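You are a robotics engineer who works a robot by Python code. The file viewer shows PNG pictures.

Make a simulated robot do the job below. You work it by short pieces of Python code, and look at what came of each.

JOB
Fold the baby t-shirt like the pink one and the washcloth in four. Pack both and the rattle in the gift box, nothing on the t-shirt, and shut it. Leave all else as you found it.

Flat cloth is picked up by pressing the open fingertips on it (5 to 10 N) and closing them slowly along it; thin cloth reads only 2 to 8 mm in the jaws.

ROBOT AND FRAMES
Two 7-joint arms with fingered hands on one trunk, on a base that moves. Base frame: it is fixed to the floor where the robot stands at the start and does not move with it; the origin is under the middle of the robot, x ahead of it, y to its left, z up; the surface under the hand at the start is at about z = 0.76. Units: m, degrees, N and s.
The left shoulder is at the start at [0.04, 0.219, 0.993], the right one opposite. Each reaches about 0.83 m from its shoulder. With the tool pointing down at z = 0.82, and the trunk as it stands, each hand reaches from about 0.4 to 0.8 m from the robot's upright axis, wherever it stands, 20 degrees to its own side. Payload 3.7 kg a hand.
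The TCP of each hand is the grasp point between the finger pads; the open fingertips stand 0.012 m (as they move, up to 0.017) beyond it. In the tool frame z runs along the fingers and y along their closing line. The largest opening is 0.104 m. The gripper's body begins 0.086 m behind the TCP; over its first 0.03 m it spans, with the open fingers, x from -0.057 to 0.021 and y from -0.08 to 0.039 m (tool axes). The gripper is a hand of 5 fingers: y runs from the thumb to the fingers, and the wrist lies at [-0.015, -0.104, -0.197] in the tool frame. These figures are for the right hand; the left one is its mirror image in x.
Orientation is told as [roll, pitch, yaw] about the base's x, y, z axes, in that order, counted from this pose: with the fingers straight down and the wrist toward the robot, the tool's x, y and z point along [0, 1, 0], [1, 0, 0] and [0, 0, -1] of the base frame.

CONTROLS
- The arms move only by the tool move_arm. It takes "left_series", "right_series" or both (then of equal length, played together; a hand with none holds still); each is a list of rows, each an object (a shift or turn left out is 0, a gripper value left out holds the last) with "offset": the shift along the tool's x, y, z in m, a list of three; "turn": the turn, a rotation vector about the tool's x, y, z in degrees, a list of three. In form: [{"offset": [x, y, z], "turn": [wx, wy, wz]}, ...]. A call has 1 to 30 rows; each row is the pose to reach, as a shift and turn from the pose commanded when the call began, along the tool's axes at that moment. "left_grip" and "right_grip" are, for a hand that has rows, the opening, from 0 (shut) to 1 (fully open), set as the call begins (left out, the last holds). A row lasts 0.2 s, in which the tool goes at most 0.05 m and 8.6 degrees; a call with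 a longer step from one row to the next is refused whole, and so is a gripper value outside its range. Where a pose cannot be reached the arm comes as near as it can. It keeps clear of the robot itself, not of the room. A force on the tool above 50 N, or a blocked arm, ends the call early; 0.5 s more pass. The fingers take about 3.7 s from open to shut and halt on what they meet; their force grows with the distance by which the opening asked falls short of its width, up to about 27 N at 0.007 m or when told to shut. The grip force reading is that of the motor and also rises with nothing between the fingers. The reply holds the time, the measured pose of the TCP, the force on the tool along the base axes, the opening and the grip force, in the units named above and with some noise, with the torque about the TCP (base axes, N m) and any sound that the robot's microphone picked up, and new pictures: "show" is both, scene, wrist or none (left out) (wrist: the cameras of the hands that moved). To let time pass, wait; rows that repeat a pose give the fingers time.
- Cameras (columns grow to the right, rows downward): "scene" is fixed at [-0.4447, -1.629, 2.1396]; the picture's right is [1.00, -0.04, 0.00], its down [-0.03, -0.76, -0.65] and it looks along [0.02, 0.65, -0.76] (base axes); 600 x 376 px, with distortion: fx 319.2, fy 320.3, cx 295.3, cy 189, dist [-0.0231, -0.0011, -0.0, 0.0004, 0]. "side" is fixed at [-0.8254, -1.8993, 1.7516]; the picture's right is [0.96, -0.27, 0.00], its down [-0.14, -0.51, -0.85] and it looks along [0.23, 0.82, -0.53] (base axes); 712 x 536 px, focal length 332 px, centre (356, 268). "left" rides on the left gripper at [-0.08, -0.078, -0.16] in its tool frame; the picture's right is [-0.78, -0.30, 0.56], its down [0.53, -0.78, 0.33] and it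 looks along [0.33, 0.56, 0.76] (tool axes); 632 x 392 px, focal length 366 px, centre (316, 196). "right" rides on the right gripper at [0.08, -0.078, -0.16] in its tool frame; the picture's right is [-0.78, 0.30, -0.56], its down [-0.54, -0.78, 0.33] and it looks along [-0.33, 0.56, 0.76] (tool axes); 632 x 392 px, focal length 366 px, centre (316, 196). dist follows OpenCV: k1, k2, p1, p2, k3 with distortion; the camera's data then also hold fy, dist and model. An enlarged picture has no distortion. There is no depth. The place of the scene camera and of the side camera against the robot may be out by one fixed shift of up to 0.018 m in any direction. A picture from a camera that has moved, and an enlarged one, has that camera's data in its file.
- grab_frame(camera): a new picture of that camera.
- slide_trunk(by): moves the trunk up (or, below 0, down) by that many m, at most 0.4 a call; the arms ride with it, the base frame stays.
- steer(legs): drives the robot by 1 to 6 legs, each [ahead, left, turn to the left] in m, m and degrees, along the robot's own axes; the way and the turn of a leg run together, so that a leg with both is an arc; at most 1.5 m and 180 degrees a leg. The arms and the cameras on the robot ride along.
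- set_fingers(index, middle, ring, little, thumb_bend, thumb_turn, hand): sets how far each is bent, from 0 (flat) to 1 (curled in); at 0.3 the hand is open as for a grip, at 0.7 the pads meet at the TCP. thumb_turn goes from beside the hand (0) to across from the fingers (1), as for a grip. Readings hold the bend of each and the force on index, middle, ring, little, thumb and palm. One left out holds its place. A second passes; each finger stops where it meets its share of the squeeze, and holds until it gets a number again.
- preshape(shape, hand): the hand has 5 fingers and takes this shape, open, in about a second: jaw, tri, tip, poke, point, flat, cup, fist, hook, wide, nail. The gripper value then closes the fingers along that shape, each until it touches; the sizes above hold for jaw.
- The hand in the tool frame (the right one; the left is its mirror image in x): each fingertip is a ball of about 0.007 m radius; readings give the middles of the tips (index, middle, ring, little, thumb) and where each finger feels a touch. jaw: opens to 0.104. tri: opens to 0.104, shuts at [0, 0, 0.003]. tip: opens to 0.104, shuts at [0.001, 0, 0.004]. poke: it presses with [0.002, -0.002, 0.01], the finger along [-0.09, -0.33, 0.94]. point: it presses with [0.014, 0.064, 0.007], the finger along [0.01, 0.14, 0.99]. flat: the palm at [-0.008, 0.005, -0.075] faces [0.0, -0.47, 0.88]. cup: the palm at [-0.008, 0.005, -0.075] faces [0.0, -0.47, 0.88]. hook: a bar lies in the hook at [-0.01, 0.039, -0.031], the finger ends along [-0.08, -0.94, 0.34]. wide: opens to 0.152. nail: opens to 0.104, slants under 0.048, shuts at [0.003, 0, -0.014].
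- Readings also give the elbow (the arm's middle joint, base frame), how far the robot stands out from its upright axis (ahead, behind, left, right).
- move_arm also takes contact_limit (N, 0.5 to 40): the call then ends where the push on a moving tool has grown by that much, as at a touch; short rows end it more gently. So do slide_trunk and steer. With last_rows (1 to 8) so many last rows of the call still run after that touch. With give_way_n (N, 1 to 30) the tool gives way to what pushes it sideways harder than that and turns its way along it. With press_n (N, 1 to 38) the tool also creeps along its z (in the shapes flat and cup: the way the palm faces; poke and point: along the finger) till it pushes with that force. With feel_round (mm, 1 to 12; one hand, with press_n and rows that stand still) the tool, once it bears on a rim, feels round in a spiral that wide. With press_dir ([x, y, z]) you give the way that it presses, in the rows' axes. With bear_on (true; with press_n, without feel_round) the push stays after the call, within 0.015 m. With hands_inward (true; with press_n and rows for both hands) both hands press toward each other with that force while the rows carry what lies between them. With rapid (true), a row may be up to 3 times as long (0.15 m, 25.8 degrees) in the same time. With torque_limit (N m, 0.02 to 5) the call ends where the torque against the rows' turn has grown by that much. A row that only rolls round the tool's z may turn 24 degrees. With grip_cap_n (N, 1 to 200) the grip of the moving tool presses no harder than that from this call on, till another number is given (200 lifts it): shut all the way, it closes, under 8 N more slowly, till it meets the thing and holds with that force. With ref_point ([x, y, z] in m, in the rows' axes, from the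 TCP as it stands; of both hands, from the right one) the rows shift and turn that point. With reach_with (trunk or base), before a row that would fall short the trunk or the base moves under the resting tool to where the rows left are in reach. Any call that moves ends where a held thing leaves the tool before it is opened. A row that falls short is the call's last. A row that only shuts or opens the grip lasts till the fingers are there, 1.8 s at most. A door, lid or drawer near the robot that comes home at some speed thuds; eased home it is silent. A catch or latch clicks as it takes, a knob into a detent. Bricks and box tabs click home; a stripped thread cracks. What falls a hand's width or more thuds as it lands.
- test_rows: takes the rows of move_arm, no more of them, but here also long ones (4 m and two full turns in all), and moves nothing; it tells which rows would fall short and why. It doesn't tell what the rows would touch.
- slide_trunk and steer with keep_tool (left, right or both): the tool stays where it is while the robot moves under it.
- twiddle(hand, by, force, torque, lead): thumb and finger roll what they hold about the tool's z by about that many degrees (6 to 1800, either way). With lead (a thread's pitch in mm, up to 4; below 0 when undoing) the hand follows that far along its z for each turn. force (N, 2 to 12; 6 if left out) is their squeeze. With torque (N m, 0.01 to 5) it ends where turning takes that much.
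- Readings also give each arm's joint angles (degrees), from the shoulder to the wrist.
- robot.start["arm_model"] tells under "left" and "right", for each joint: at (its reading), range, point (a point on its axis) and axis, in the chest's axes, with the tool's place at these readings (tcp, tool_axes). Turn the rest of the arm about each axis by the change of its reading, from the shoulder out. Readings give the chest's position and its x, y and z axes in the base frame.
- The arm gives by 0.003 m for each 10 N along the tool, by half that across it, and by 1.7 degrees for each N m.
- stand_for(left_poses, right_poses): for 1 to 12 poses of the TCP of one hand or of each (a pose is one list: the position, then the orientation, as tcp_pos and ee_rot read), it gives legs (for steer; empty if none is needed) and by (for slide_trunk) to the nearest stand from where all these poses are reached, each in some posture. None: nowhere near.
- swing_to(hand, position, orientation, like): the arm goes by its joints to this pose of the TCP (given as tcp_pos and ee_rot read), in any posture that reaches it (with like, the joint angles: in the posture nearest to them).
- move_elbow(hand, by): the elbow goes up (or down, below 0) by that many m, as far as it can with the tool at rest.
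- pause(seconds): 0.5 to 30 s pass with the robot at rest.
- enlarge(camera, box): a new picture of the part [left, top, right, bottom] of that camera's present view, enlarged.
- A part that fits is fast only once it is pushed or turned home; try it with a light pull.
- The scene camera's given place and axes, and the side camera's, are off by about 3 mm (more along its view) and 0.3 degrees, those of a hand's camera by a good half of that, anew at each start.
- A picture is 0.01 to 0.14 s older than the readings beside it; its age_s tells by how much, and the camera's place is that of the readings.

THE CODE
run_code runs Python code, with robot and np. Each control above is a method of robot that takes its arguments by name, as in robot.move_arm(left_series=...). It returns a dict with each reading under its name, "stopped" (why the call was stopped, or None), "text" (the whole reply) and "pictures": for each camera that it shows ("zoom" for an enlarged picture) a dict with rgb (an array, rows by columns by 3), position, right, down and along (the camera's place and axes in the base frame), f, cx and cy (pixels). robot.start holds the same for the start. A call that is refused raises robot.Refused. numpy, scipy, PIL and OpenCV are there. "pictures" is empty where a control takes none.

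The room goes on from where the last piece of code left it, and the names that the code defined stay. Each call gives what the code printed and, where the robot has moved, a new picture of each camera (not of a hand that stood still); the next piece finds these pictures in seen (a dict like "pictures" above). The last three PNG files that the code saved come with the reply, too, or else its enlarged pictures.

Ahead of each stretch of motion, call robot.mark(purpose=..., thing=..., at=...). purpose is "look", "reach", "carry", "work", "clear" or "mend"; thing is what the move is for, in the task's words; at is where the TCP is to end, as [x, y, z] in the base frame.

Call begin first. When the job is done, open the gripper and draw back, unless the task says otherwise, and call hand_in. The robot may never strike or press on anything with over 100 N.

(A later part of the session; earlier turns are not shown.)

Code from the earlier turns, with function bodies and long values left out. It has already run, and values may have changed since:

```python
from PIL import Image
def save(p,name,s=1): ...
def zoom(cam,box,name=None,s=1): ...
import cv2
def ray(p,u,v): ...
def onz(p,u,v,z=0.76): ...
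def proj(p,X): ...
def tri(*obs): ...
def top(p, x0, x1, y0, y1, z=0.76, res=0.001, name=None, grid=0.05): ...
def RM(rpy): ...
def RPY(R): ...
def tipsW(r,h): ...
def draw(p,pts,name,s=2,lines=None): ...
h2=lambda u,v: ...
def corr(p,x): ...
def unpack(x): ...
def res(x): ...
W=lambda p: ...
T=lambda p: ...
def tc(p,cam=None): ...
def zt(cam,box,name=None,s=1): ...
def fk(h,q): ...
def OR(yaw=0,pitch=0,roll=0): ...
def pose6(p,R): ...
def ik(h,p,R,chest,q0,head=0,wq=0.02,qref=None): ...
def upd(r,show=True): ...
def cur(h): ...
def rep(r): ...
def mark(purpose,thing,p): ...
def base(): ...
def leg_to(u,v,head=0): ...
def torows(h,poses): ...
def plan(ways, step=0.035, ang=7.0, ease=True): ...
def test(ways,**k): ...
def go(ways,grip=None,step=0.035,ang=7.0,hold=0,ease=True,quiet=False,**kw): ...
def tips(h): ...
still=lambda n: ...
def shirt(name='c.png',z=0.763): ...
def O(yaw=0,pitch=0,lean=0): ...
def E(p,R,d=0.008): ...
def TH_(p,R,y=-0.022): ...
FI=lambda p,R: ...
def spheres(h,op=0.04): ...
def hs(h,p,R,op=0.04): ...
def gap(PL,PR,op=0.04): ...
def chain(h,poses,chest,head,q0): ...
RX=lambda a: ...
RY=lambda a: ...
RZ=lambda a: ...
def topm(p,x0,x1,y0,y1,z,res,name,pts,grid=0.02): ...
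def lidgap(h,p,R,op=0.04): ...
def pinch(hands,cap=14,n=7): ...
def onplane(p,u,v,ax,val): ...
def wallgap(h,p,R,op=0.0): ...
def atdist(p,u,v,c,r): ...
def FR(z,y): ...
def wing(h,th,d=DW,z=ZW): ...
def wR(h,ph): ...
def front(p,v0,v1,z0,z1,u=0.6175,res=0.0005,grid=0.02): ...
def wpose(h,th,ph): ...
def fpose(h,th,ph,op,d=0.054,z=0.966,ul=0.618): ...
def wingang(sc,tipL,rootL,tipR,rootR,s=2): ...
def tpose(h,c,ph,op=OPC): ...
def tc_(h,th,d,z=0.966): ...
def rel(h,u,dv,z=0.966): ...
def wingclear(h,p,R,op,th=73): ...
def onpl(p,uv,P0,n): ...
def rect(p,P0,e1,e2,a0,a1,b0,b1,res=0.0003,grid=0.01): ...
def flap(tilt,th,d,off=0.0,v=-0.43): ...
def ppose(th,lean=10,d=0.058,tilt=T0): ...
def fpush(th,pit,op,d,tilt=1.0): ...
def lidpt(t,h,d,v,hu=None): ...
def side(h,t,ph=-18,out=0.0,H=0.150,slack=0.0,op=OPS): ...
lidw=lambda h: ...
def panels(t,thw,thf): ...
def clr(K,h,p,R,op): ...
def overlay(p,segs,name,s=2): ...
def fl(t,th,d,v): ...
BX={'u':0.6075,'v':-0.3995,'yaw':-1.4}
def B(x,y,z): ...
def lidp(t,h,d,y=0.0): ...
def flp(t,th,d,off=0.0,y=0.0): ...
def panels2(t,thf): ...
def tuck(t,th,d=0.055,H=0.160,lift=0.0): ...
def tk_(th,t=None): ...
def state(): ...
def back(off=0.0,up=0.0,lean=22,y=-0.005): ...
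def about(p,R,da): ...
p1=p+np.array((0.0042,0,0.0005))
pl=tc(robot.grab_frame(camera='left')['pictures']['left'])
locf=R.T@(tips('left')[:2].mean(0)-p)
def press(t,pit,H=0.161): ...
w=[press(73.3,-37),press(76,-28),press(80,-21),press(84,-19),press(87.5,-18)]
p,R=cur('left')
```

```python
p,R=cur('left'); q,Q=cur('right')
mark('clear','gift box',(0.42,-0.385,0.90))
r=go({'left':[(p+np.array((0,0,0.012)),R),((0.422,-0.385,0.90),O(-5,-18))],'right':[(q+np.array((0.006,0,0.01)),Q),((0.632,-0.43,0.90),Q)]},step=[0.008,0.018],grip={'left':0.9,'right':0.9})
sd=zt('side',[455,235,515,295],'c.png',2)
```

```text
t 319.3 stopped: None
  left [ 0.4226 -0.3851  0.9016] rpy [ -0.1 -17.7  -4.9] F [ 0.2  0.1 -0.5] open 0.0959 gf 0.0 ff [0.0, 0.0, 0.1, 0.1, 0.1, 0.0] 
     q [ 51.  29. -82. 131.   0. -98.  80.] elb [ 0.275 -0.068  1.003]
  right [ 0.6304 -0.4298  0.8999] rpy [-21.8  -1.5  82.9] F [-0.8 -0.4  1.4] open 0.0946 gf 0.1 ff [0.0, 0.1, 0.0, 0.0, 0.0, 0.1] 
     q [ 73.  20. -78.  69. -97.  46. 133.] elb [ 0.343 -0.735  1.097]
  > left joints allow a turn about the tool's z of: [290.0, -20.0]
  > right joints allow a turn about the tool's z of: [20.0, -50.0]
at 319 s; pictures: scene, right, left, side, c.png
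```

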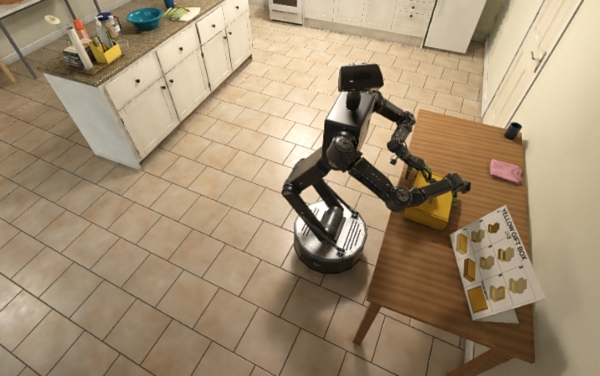

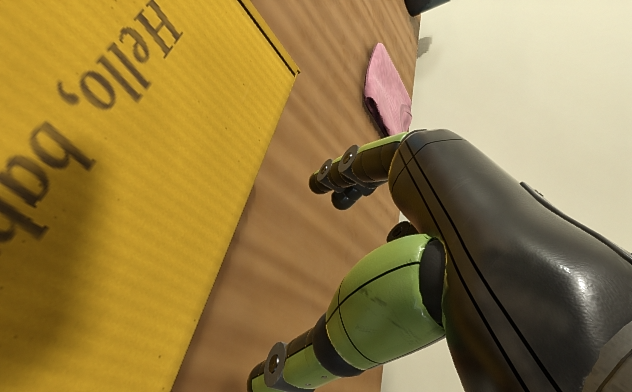

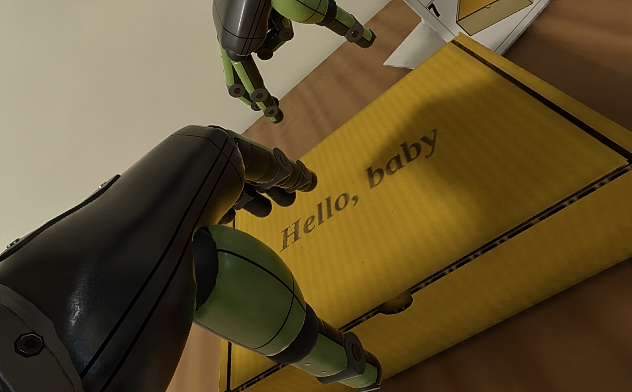

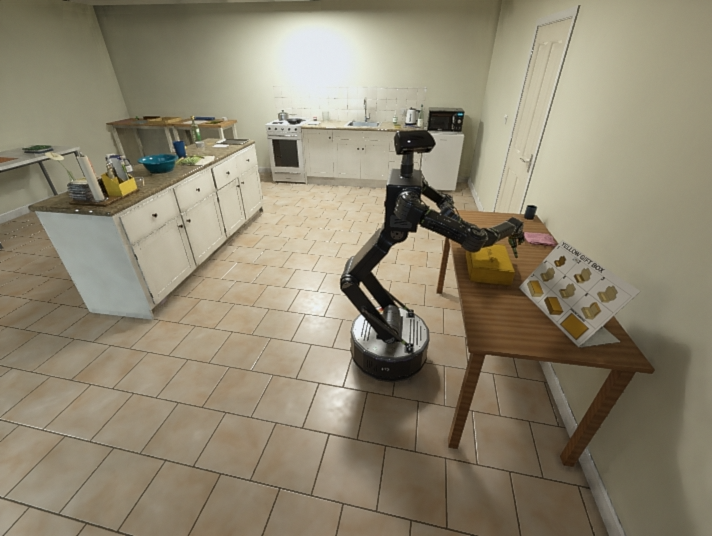

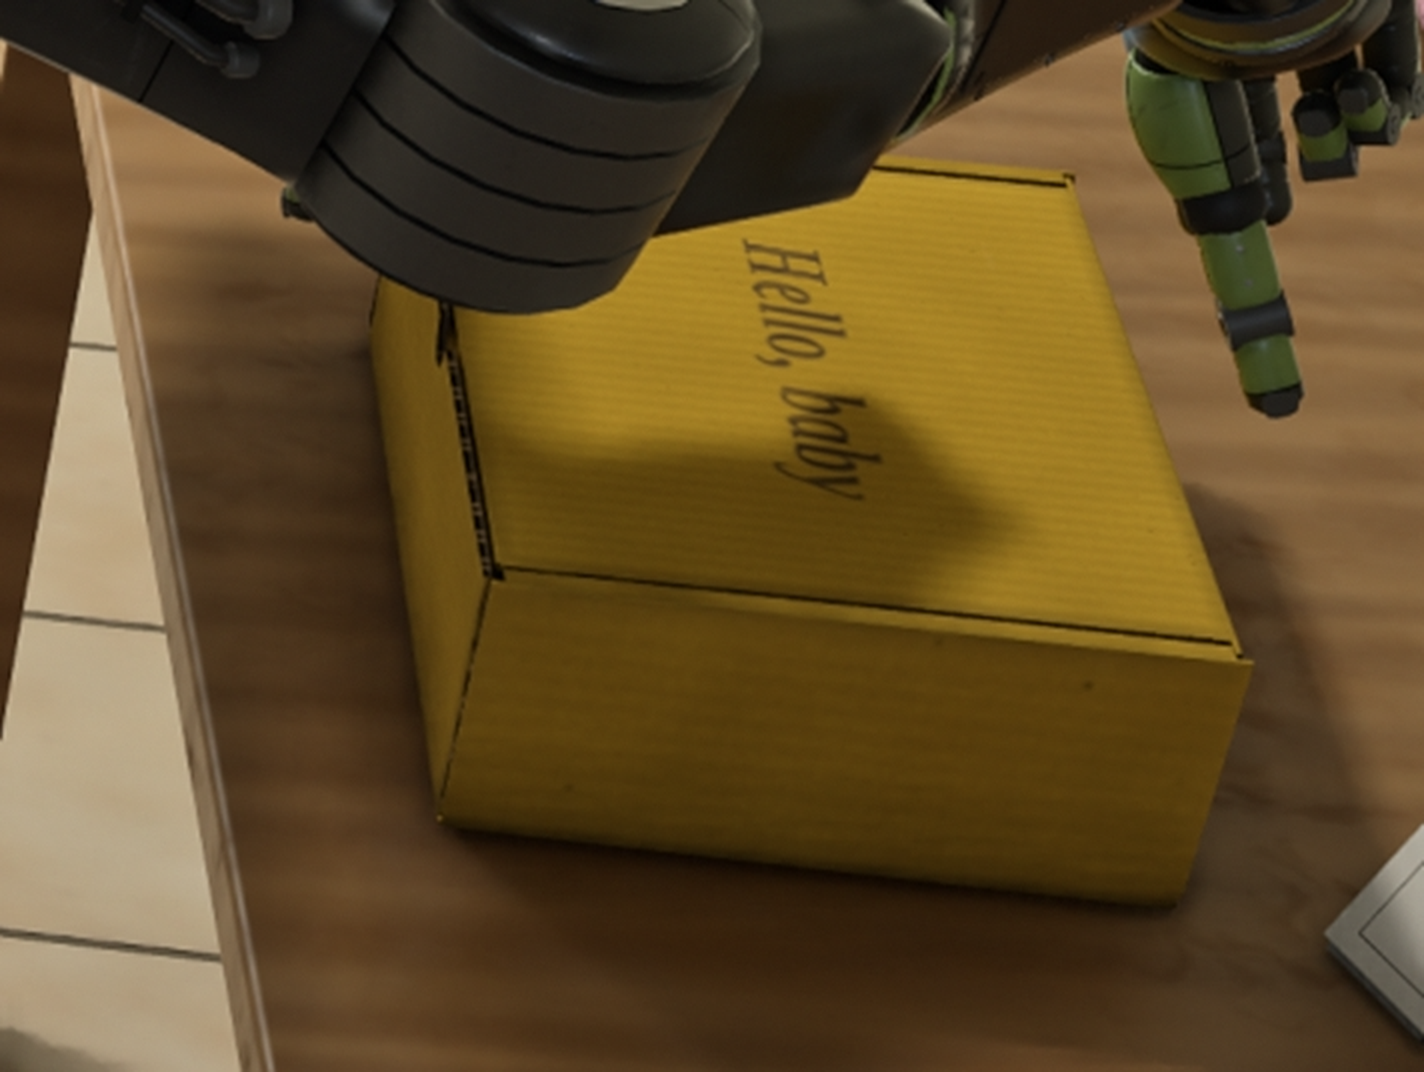

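```python
ways={'left':[((0.42,-0.31,0.97),O(-15,-25)),((0.41,-0.15,1.0),O(-25,-30))],'right':[((0.57,-0.52,0.98),O(75,-10,-15)),((0.42,-0.67,1.0),O(60,-25))]}
mark('clear','gift box',(0.41,-0.15,1.0))
if test(ways,step=0.035):
    r=go(ways,step=0.035,grip=1.0)
    s0=zt('side',[455,235,515,295])
    upd(robot.pause(seconds=3),False)
    sd=zt('side',[455,235,515,295],'c.png',2)
    print(np.abs(cv2.GaussianBlur(s0['rgb'].astype(float)-sd['rgb'],(0,0),2)).max())
    sc=zt('scene',[365,100,560,335],'a.png',2)
    s2=zt('scene',[385,140,505,235],'b.png',2)
```

```text
11 rows: ['left hand would fall short: row 4, 5, 6, 7, 8, 9, 10, 11 (row 4: joint 4 at its end (1 is at the shoulder); short by 0.008 m and 1.0 degrees; another posture of the arm reaches the last pose; with reach_with the robot looks for a place from which the rows are in reach)']
at 319 s; pictures: scene, side
```

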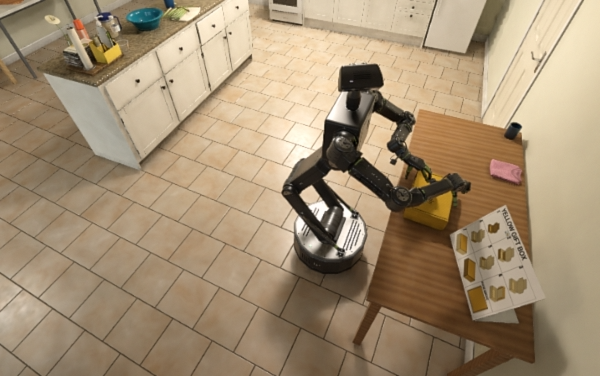

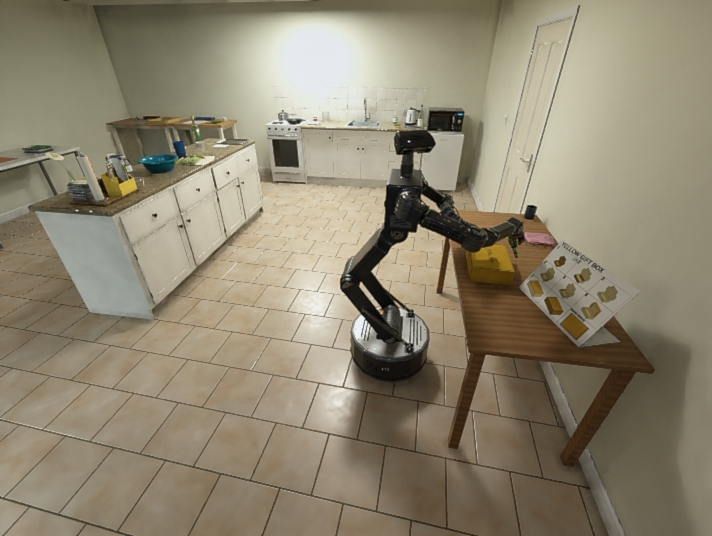

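```python
ways={'left':[((0.45,-0.31,0.955),O(-22,-20)),((0.46,-0.13,0.98),O(-45,-20))],'right':[((0.57,-0.52,0.97),O(75,-10,-15)),((0.44,-0.67,0.99),O(60,-20))]}
mark('clear','gift box',(0.46,-0.13,0.98))
if test(ways,step=0.035):
    r=go(ways,step=0.035,grip=1.0)
    s0=zt('side',[455,235,515,295])
    upd(robot.pause(seconds=3),False)
    sd=zt('side',[455,235,515,295],'c.png',2)
    print(np.abs(cv2.GaussianBlur(s0['rgb'].astype(float)-sd['rgb'],(0,0),2)).max())
    sc=zt('scene',[365,100,560,335],'a.png',2)
    s2=zt('scene',[385,140,505,235],'b.png',2)
```

```text
11 rows: ['every row is in reach']
t 322.1 stopped: None
  left [ 0.4583 -0.1286  0.978 ] rpy [  0.2 -20.4 -45.1] F [-0.2 -0.2  0.6] open 0.1027 gf 0.1 ff [0.0, 0.0, 0.0, 0.1, 0.0, 0.0] 
     q [ 66.  88. -77. 114. 117. -29. -38.] elb [0.086 0.114 1.175]
  right [ 0.4404 -0.6692  0.9895] rpy [  0.3 -20.1  60.3] F [-0.7 -0.4 -0.2] open 0.0973 gf 0.1 ff [0.1, 0.1, 0.0, 0.0, 0.0, 0.1] 
     q [ 55.  82. -60. 113. -57.  41. 131.] elb [ 0.108 -0.951  1.156]
  > left joints allow a turn about the tool's z of: [170.0, 0.0]
  > right joints allow a turn about the tool's z of: [20.0, -320.0]
13.466868303210825
at 328 s; pictures: scene, right, left, side, c.png, a.png, b.png
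```

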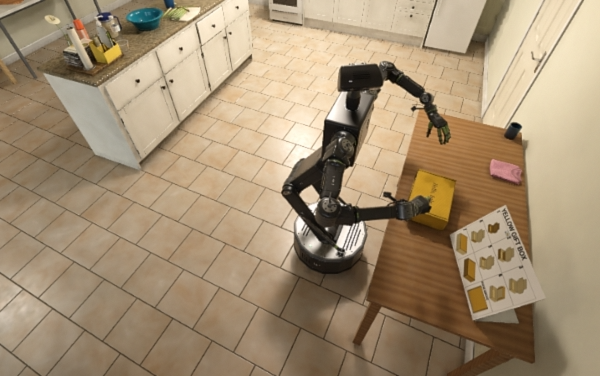

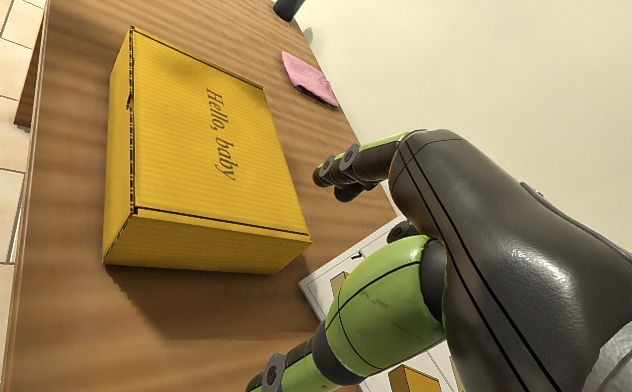

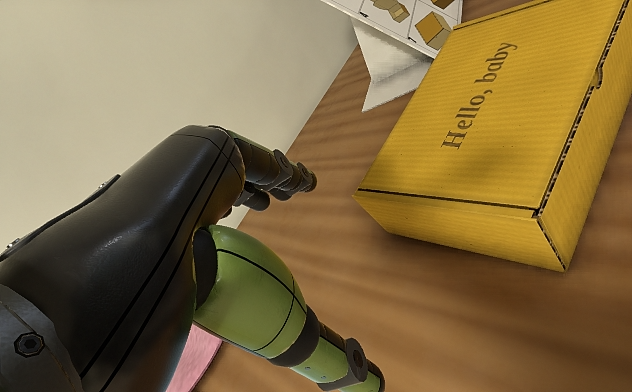

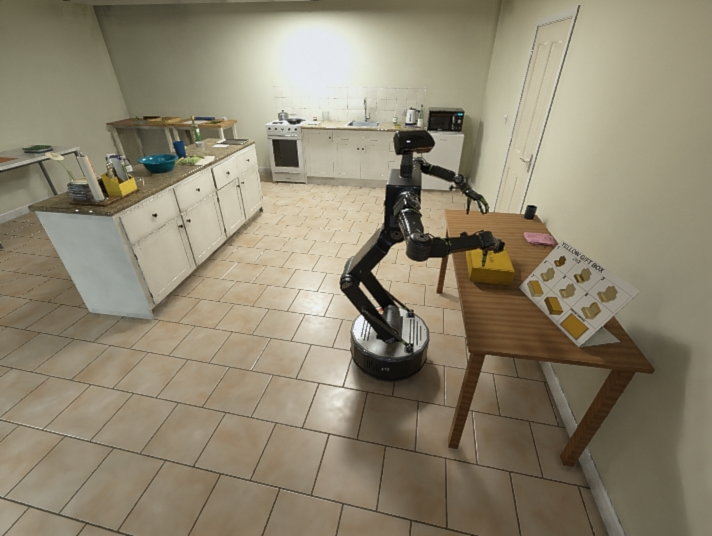

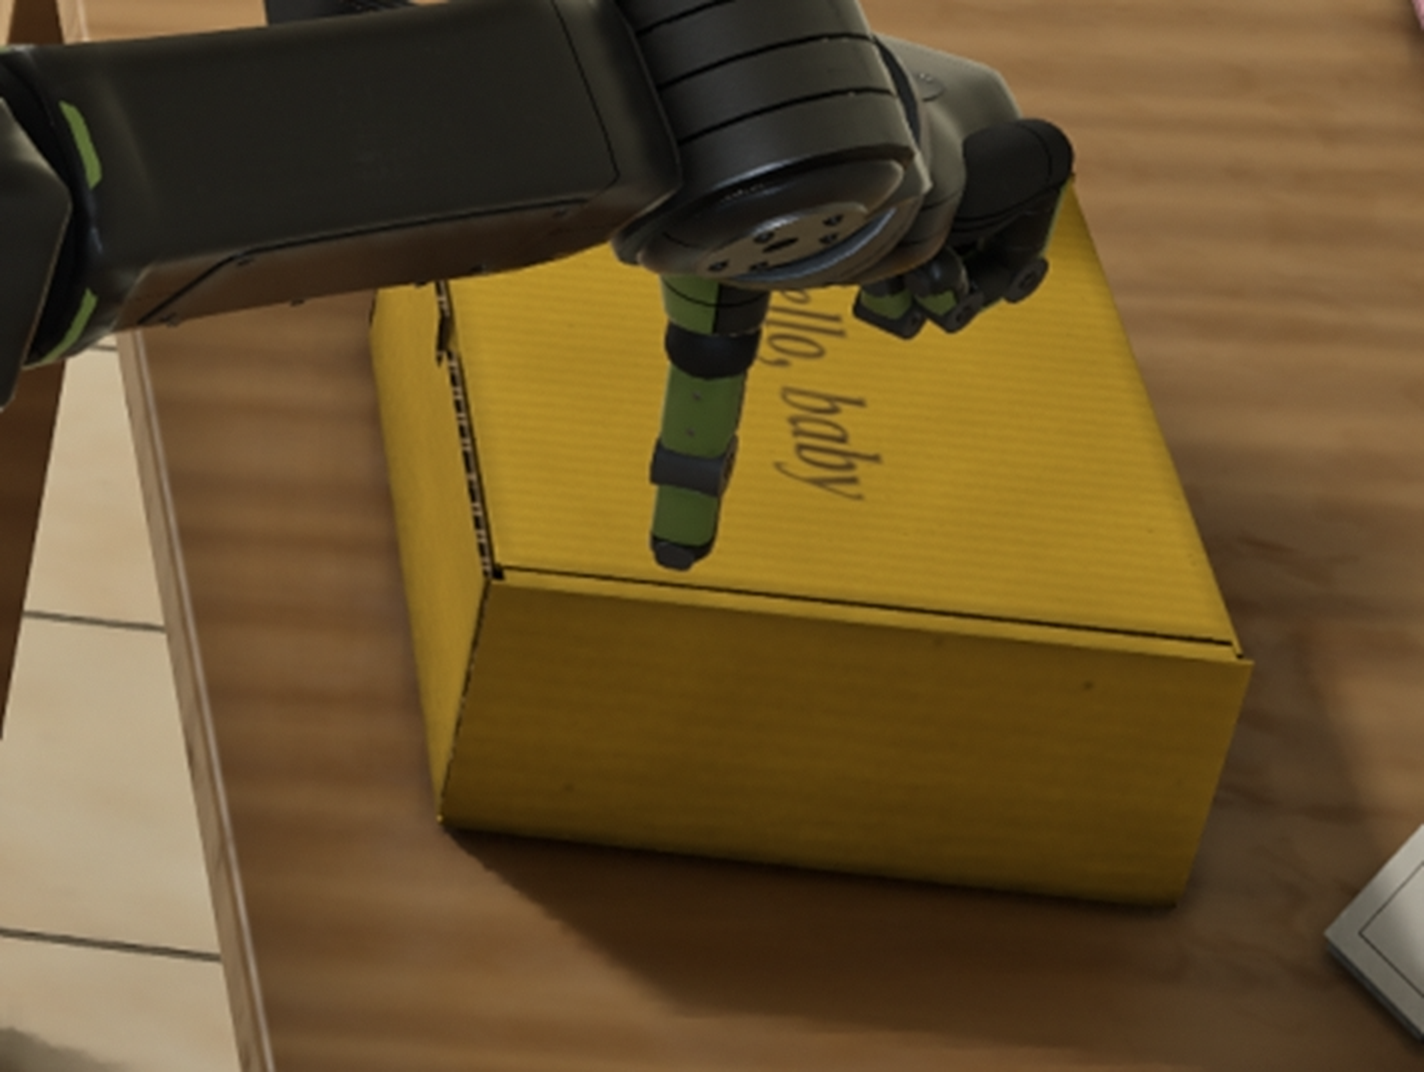

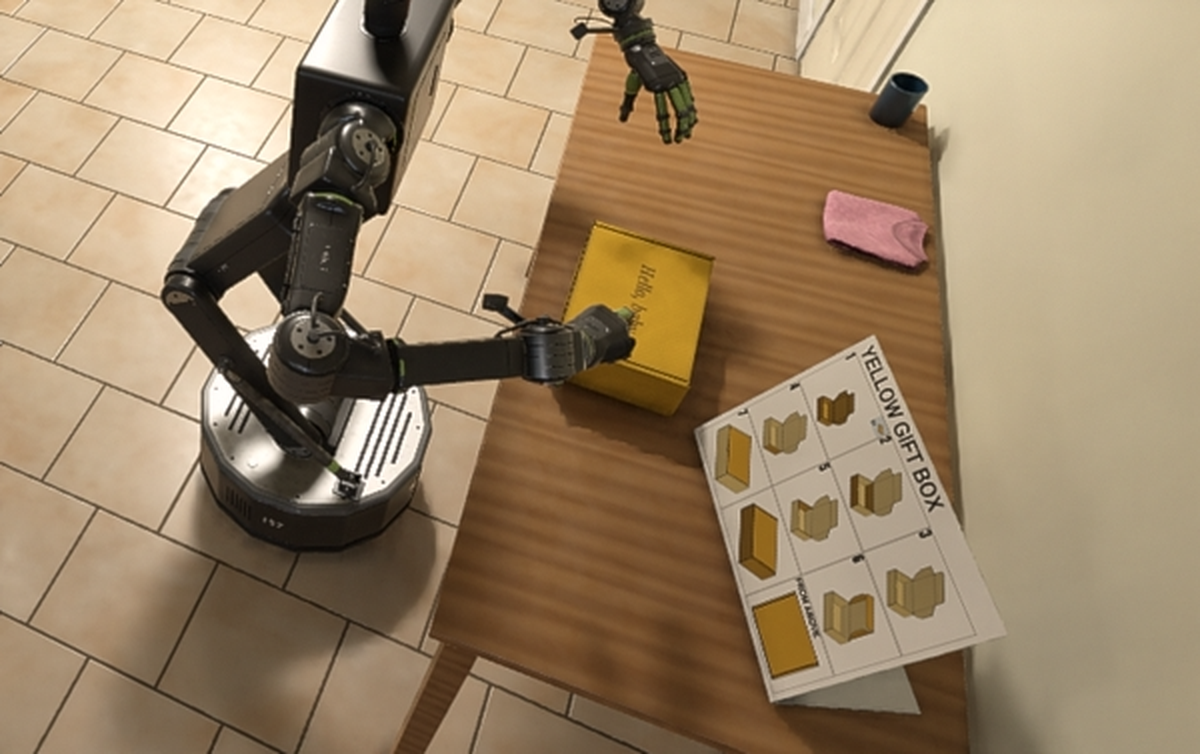

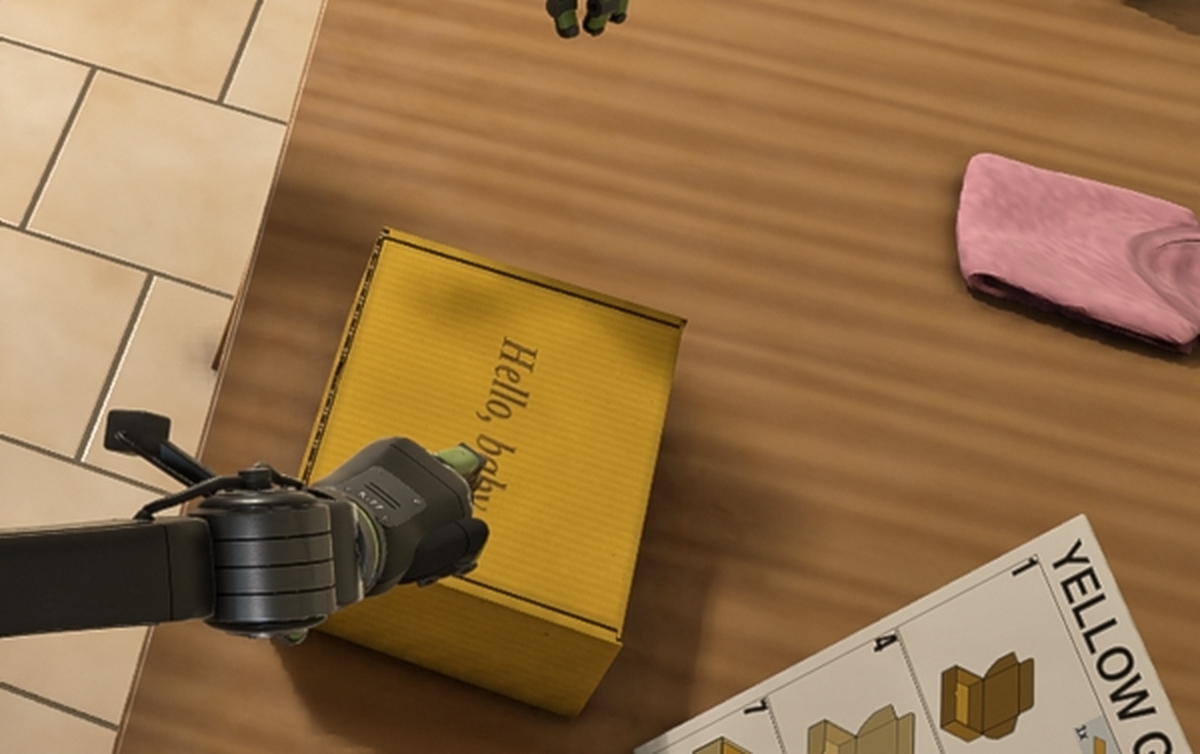

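Request:
hand_in()

```text
Handed in.
```

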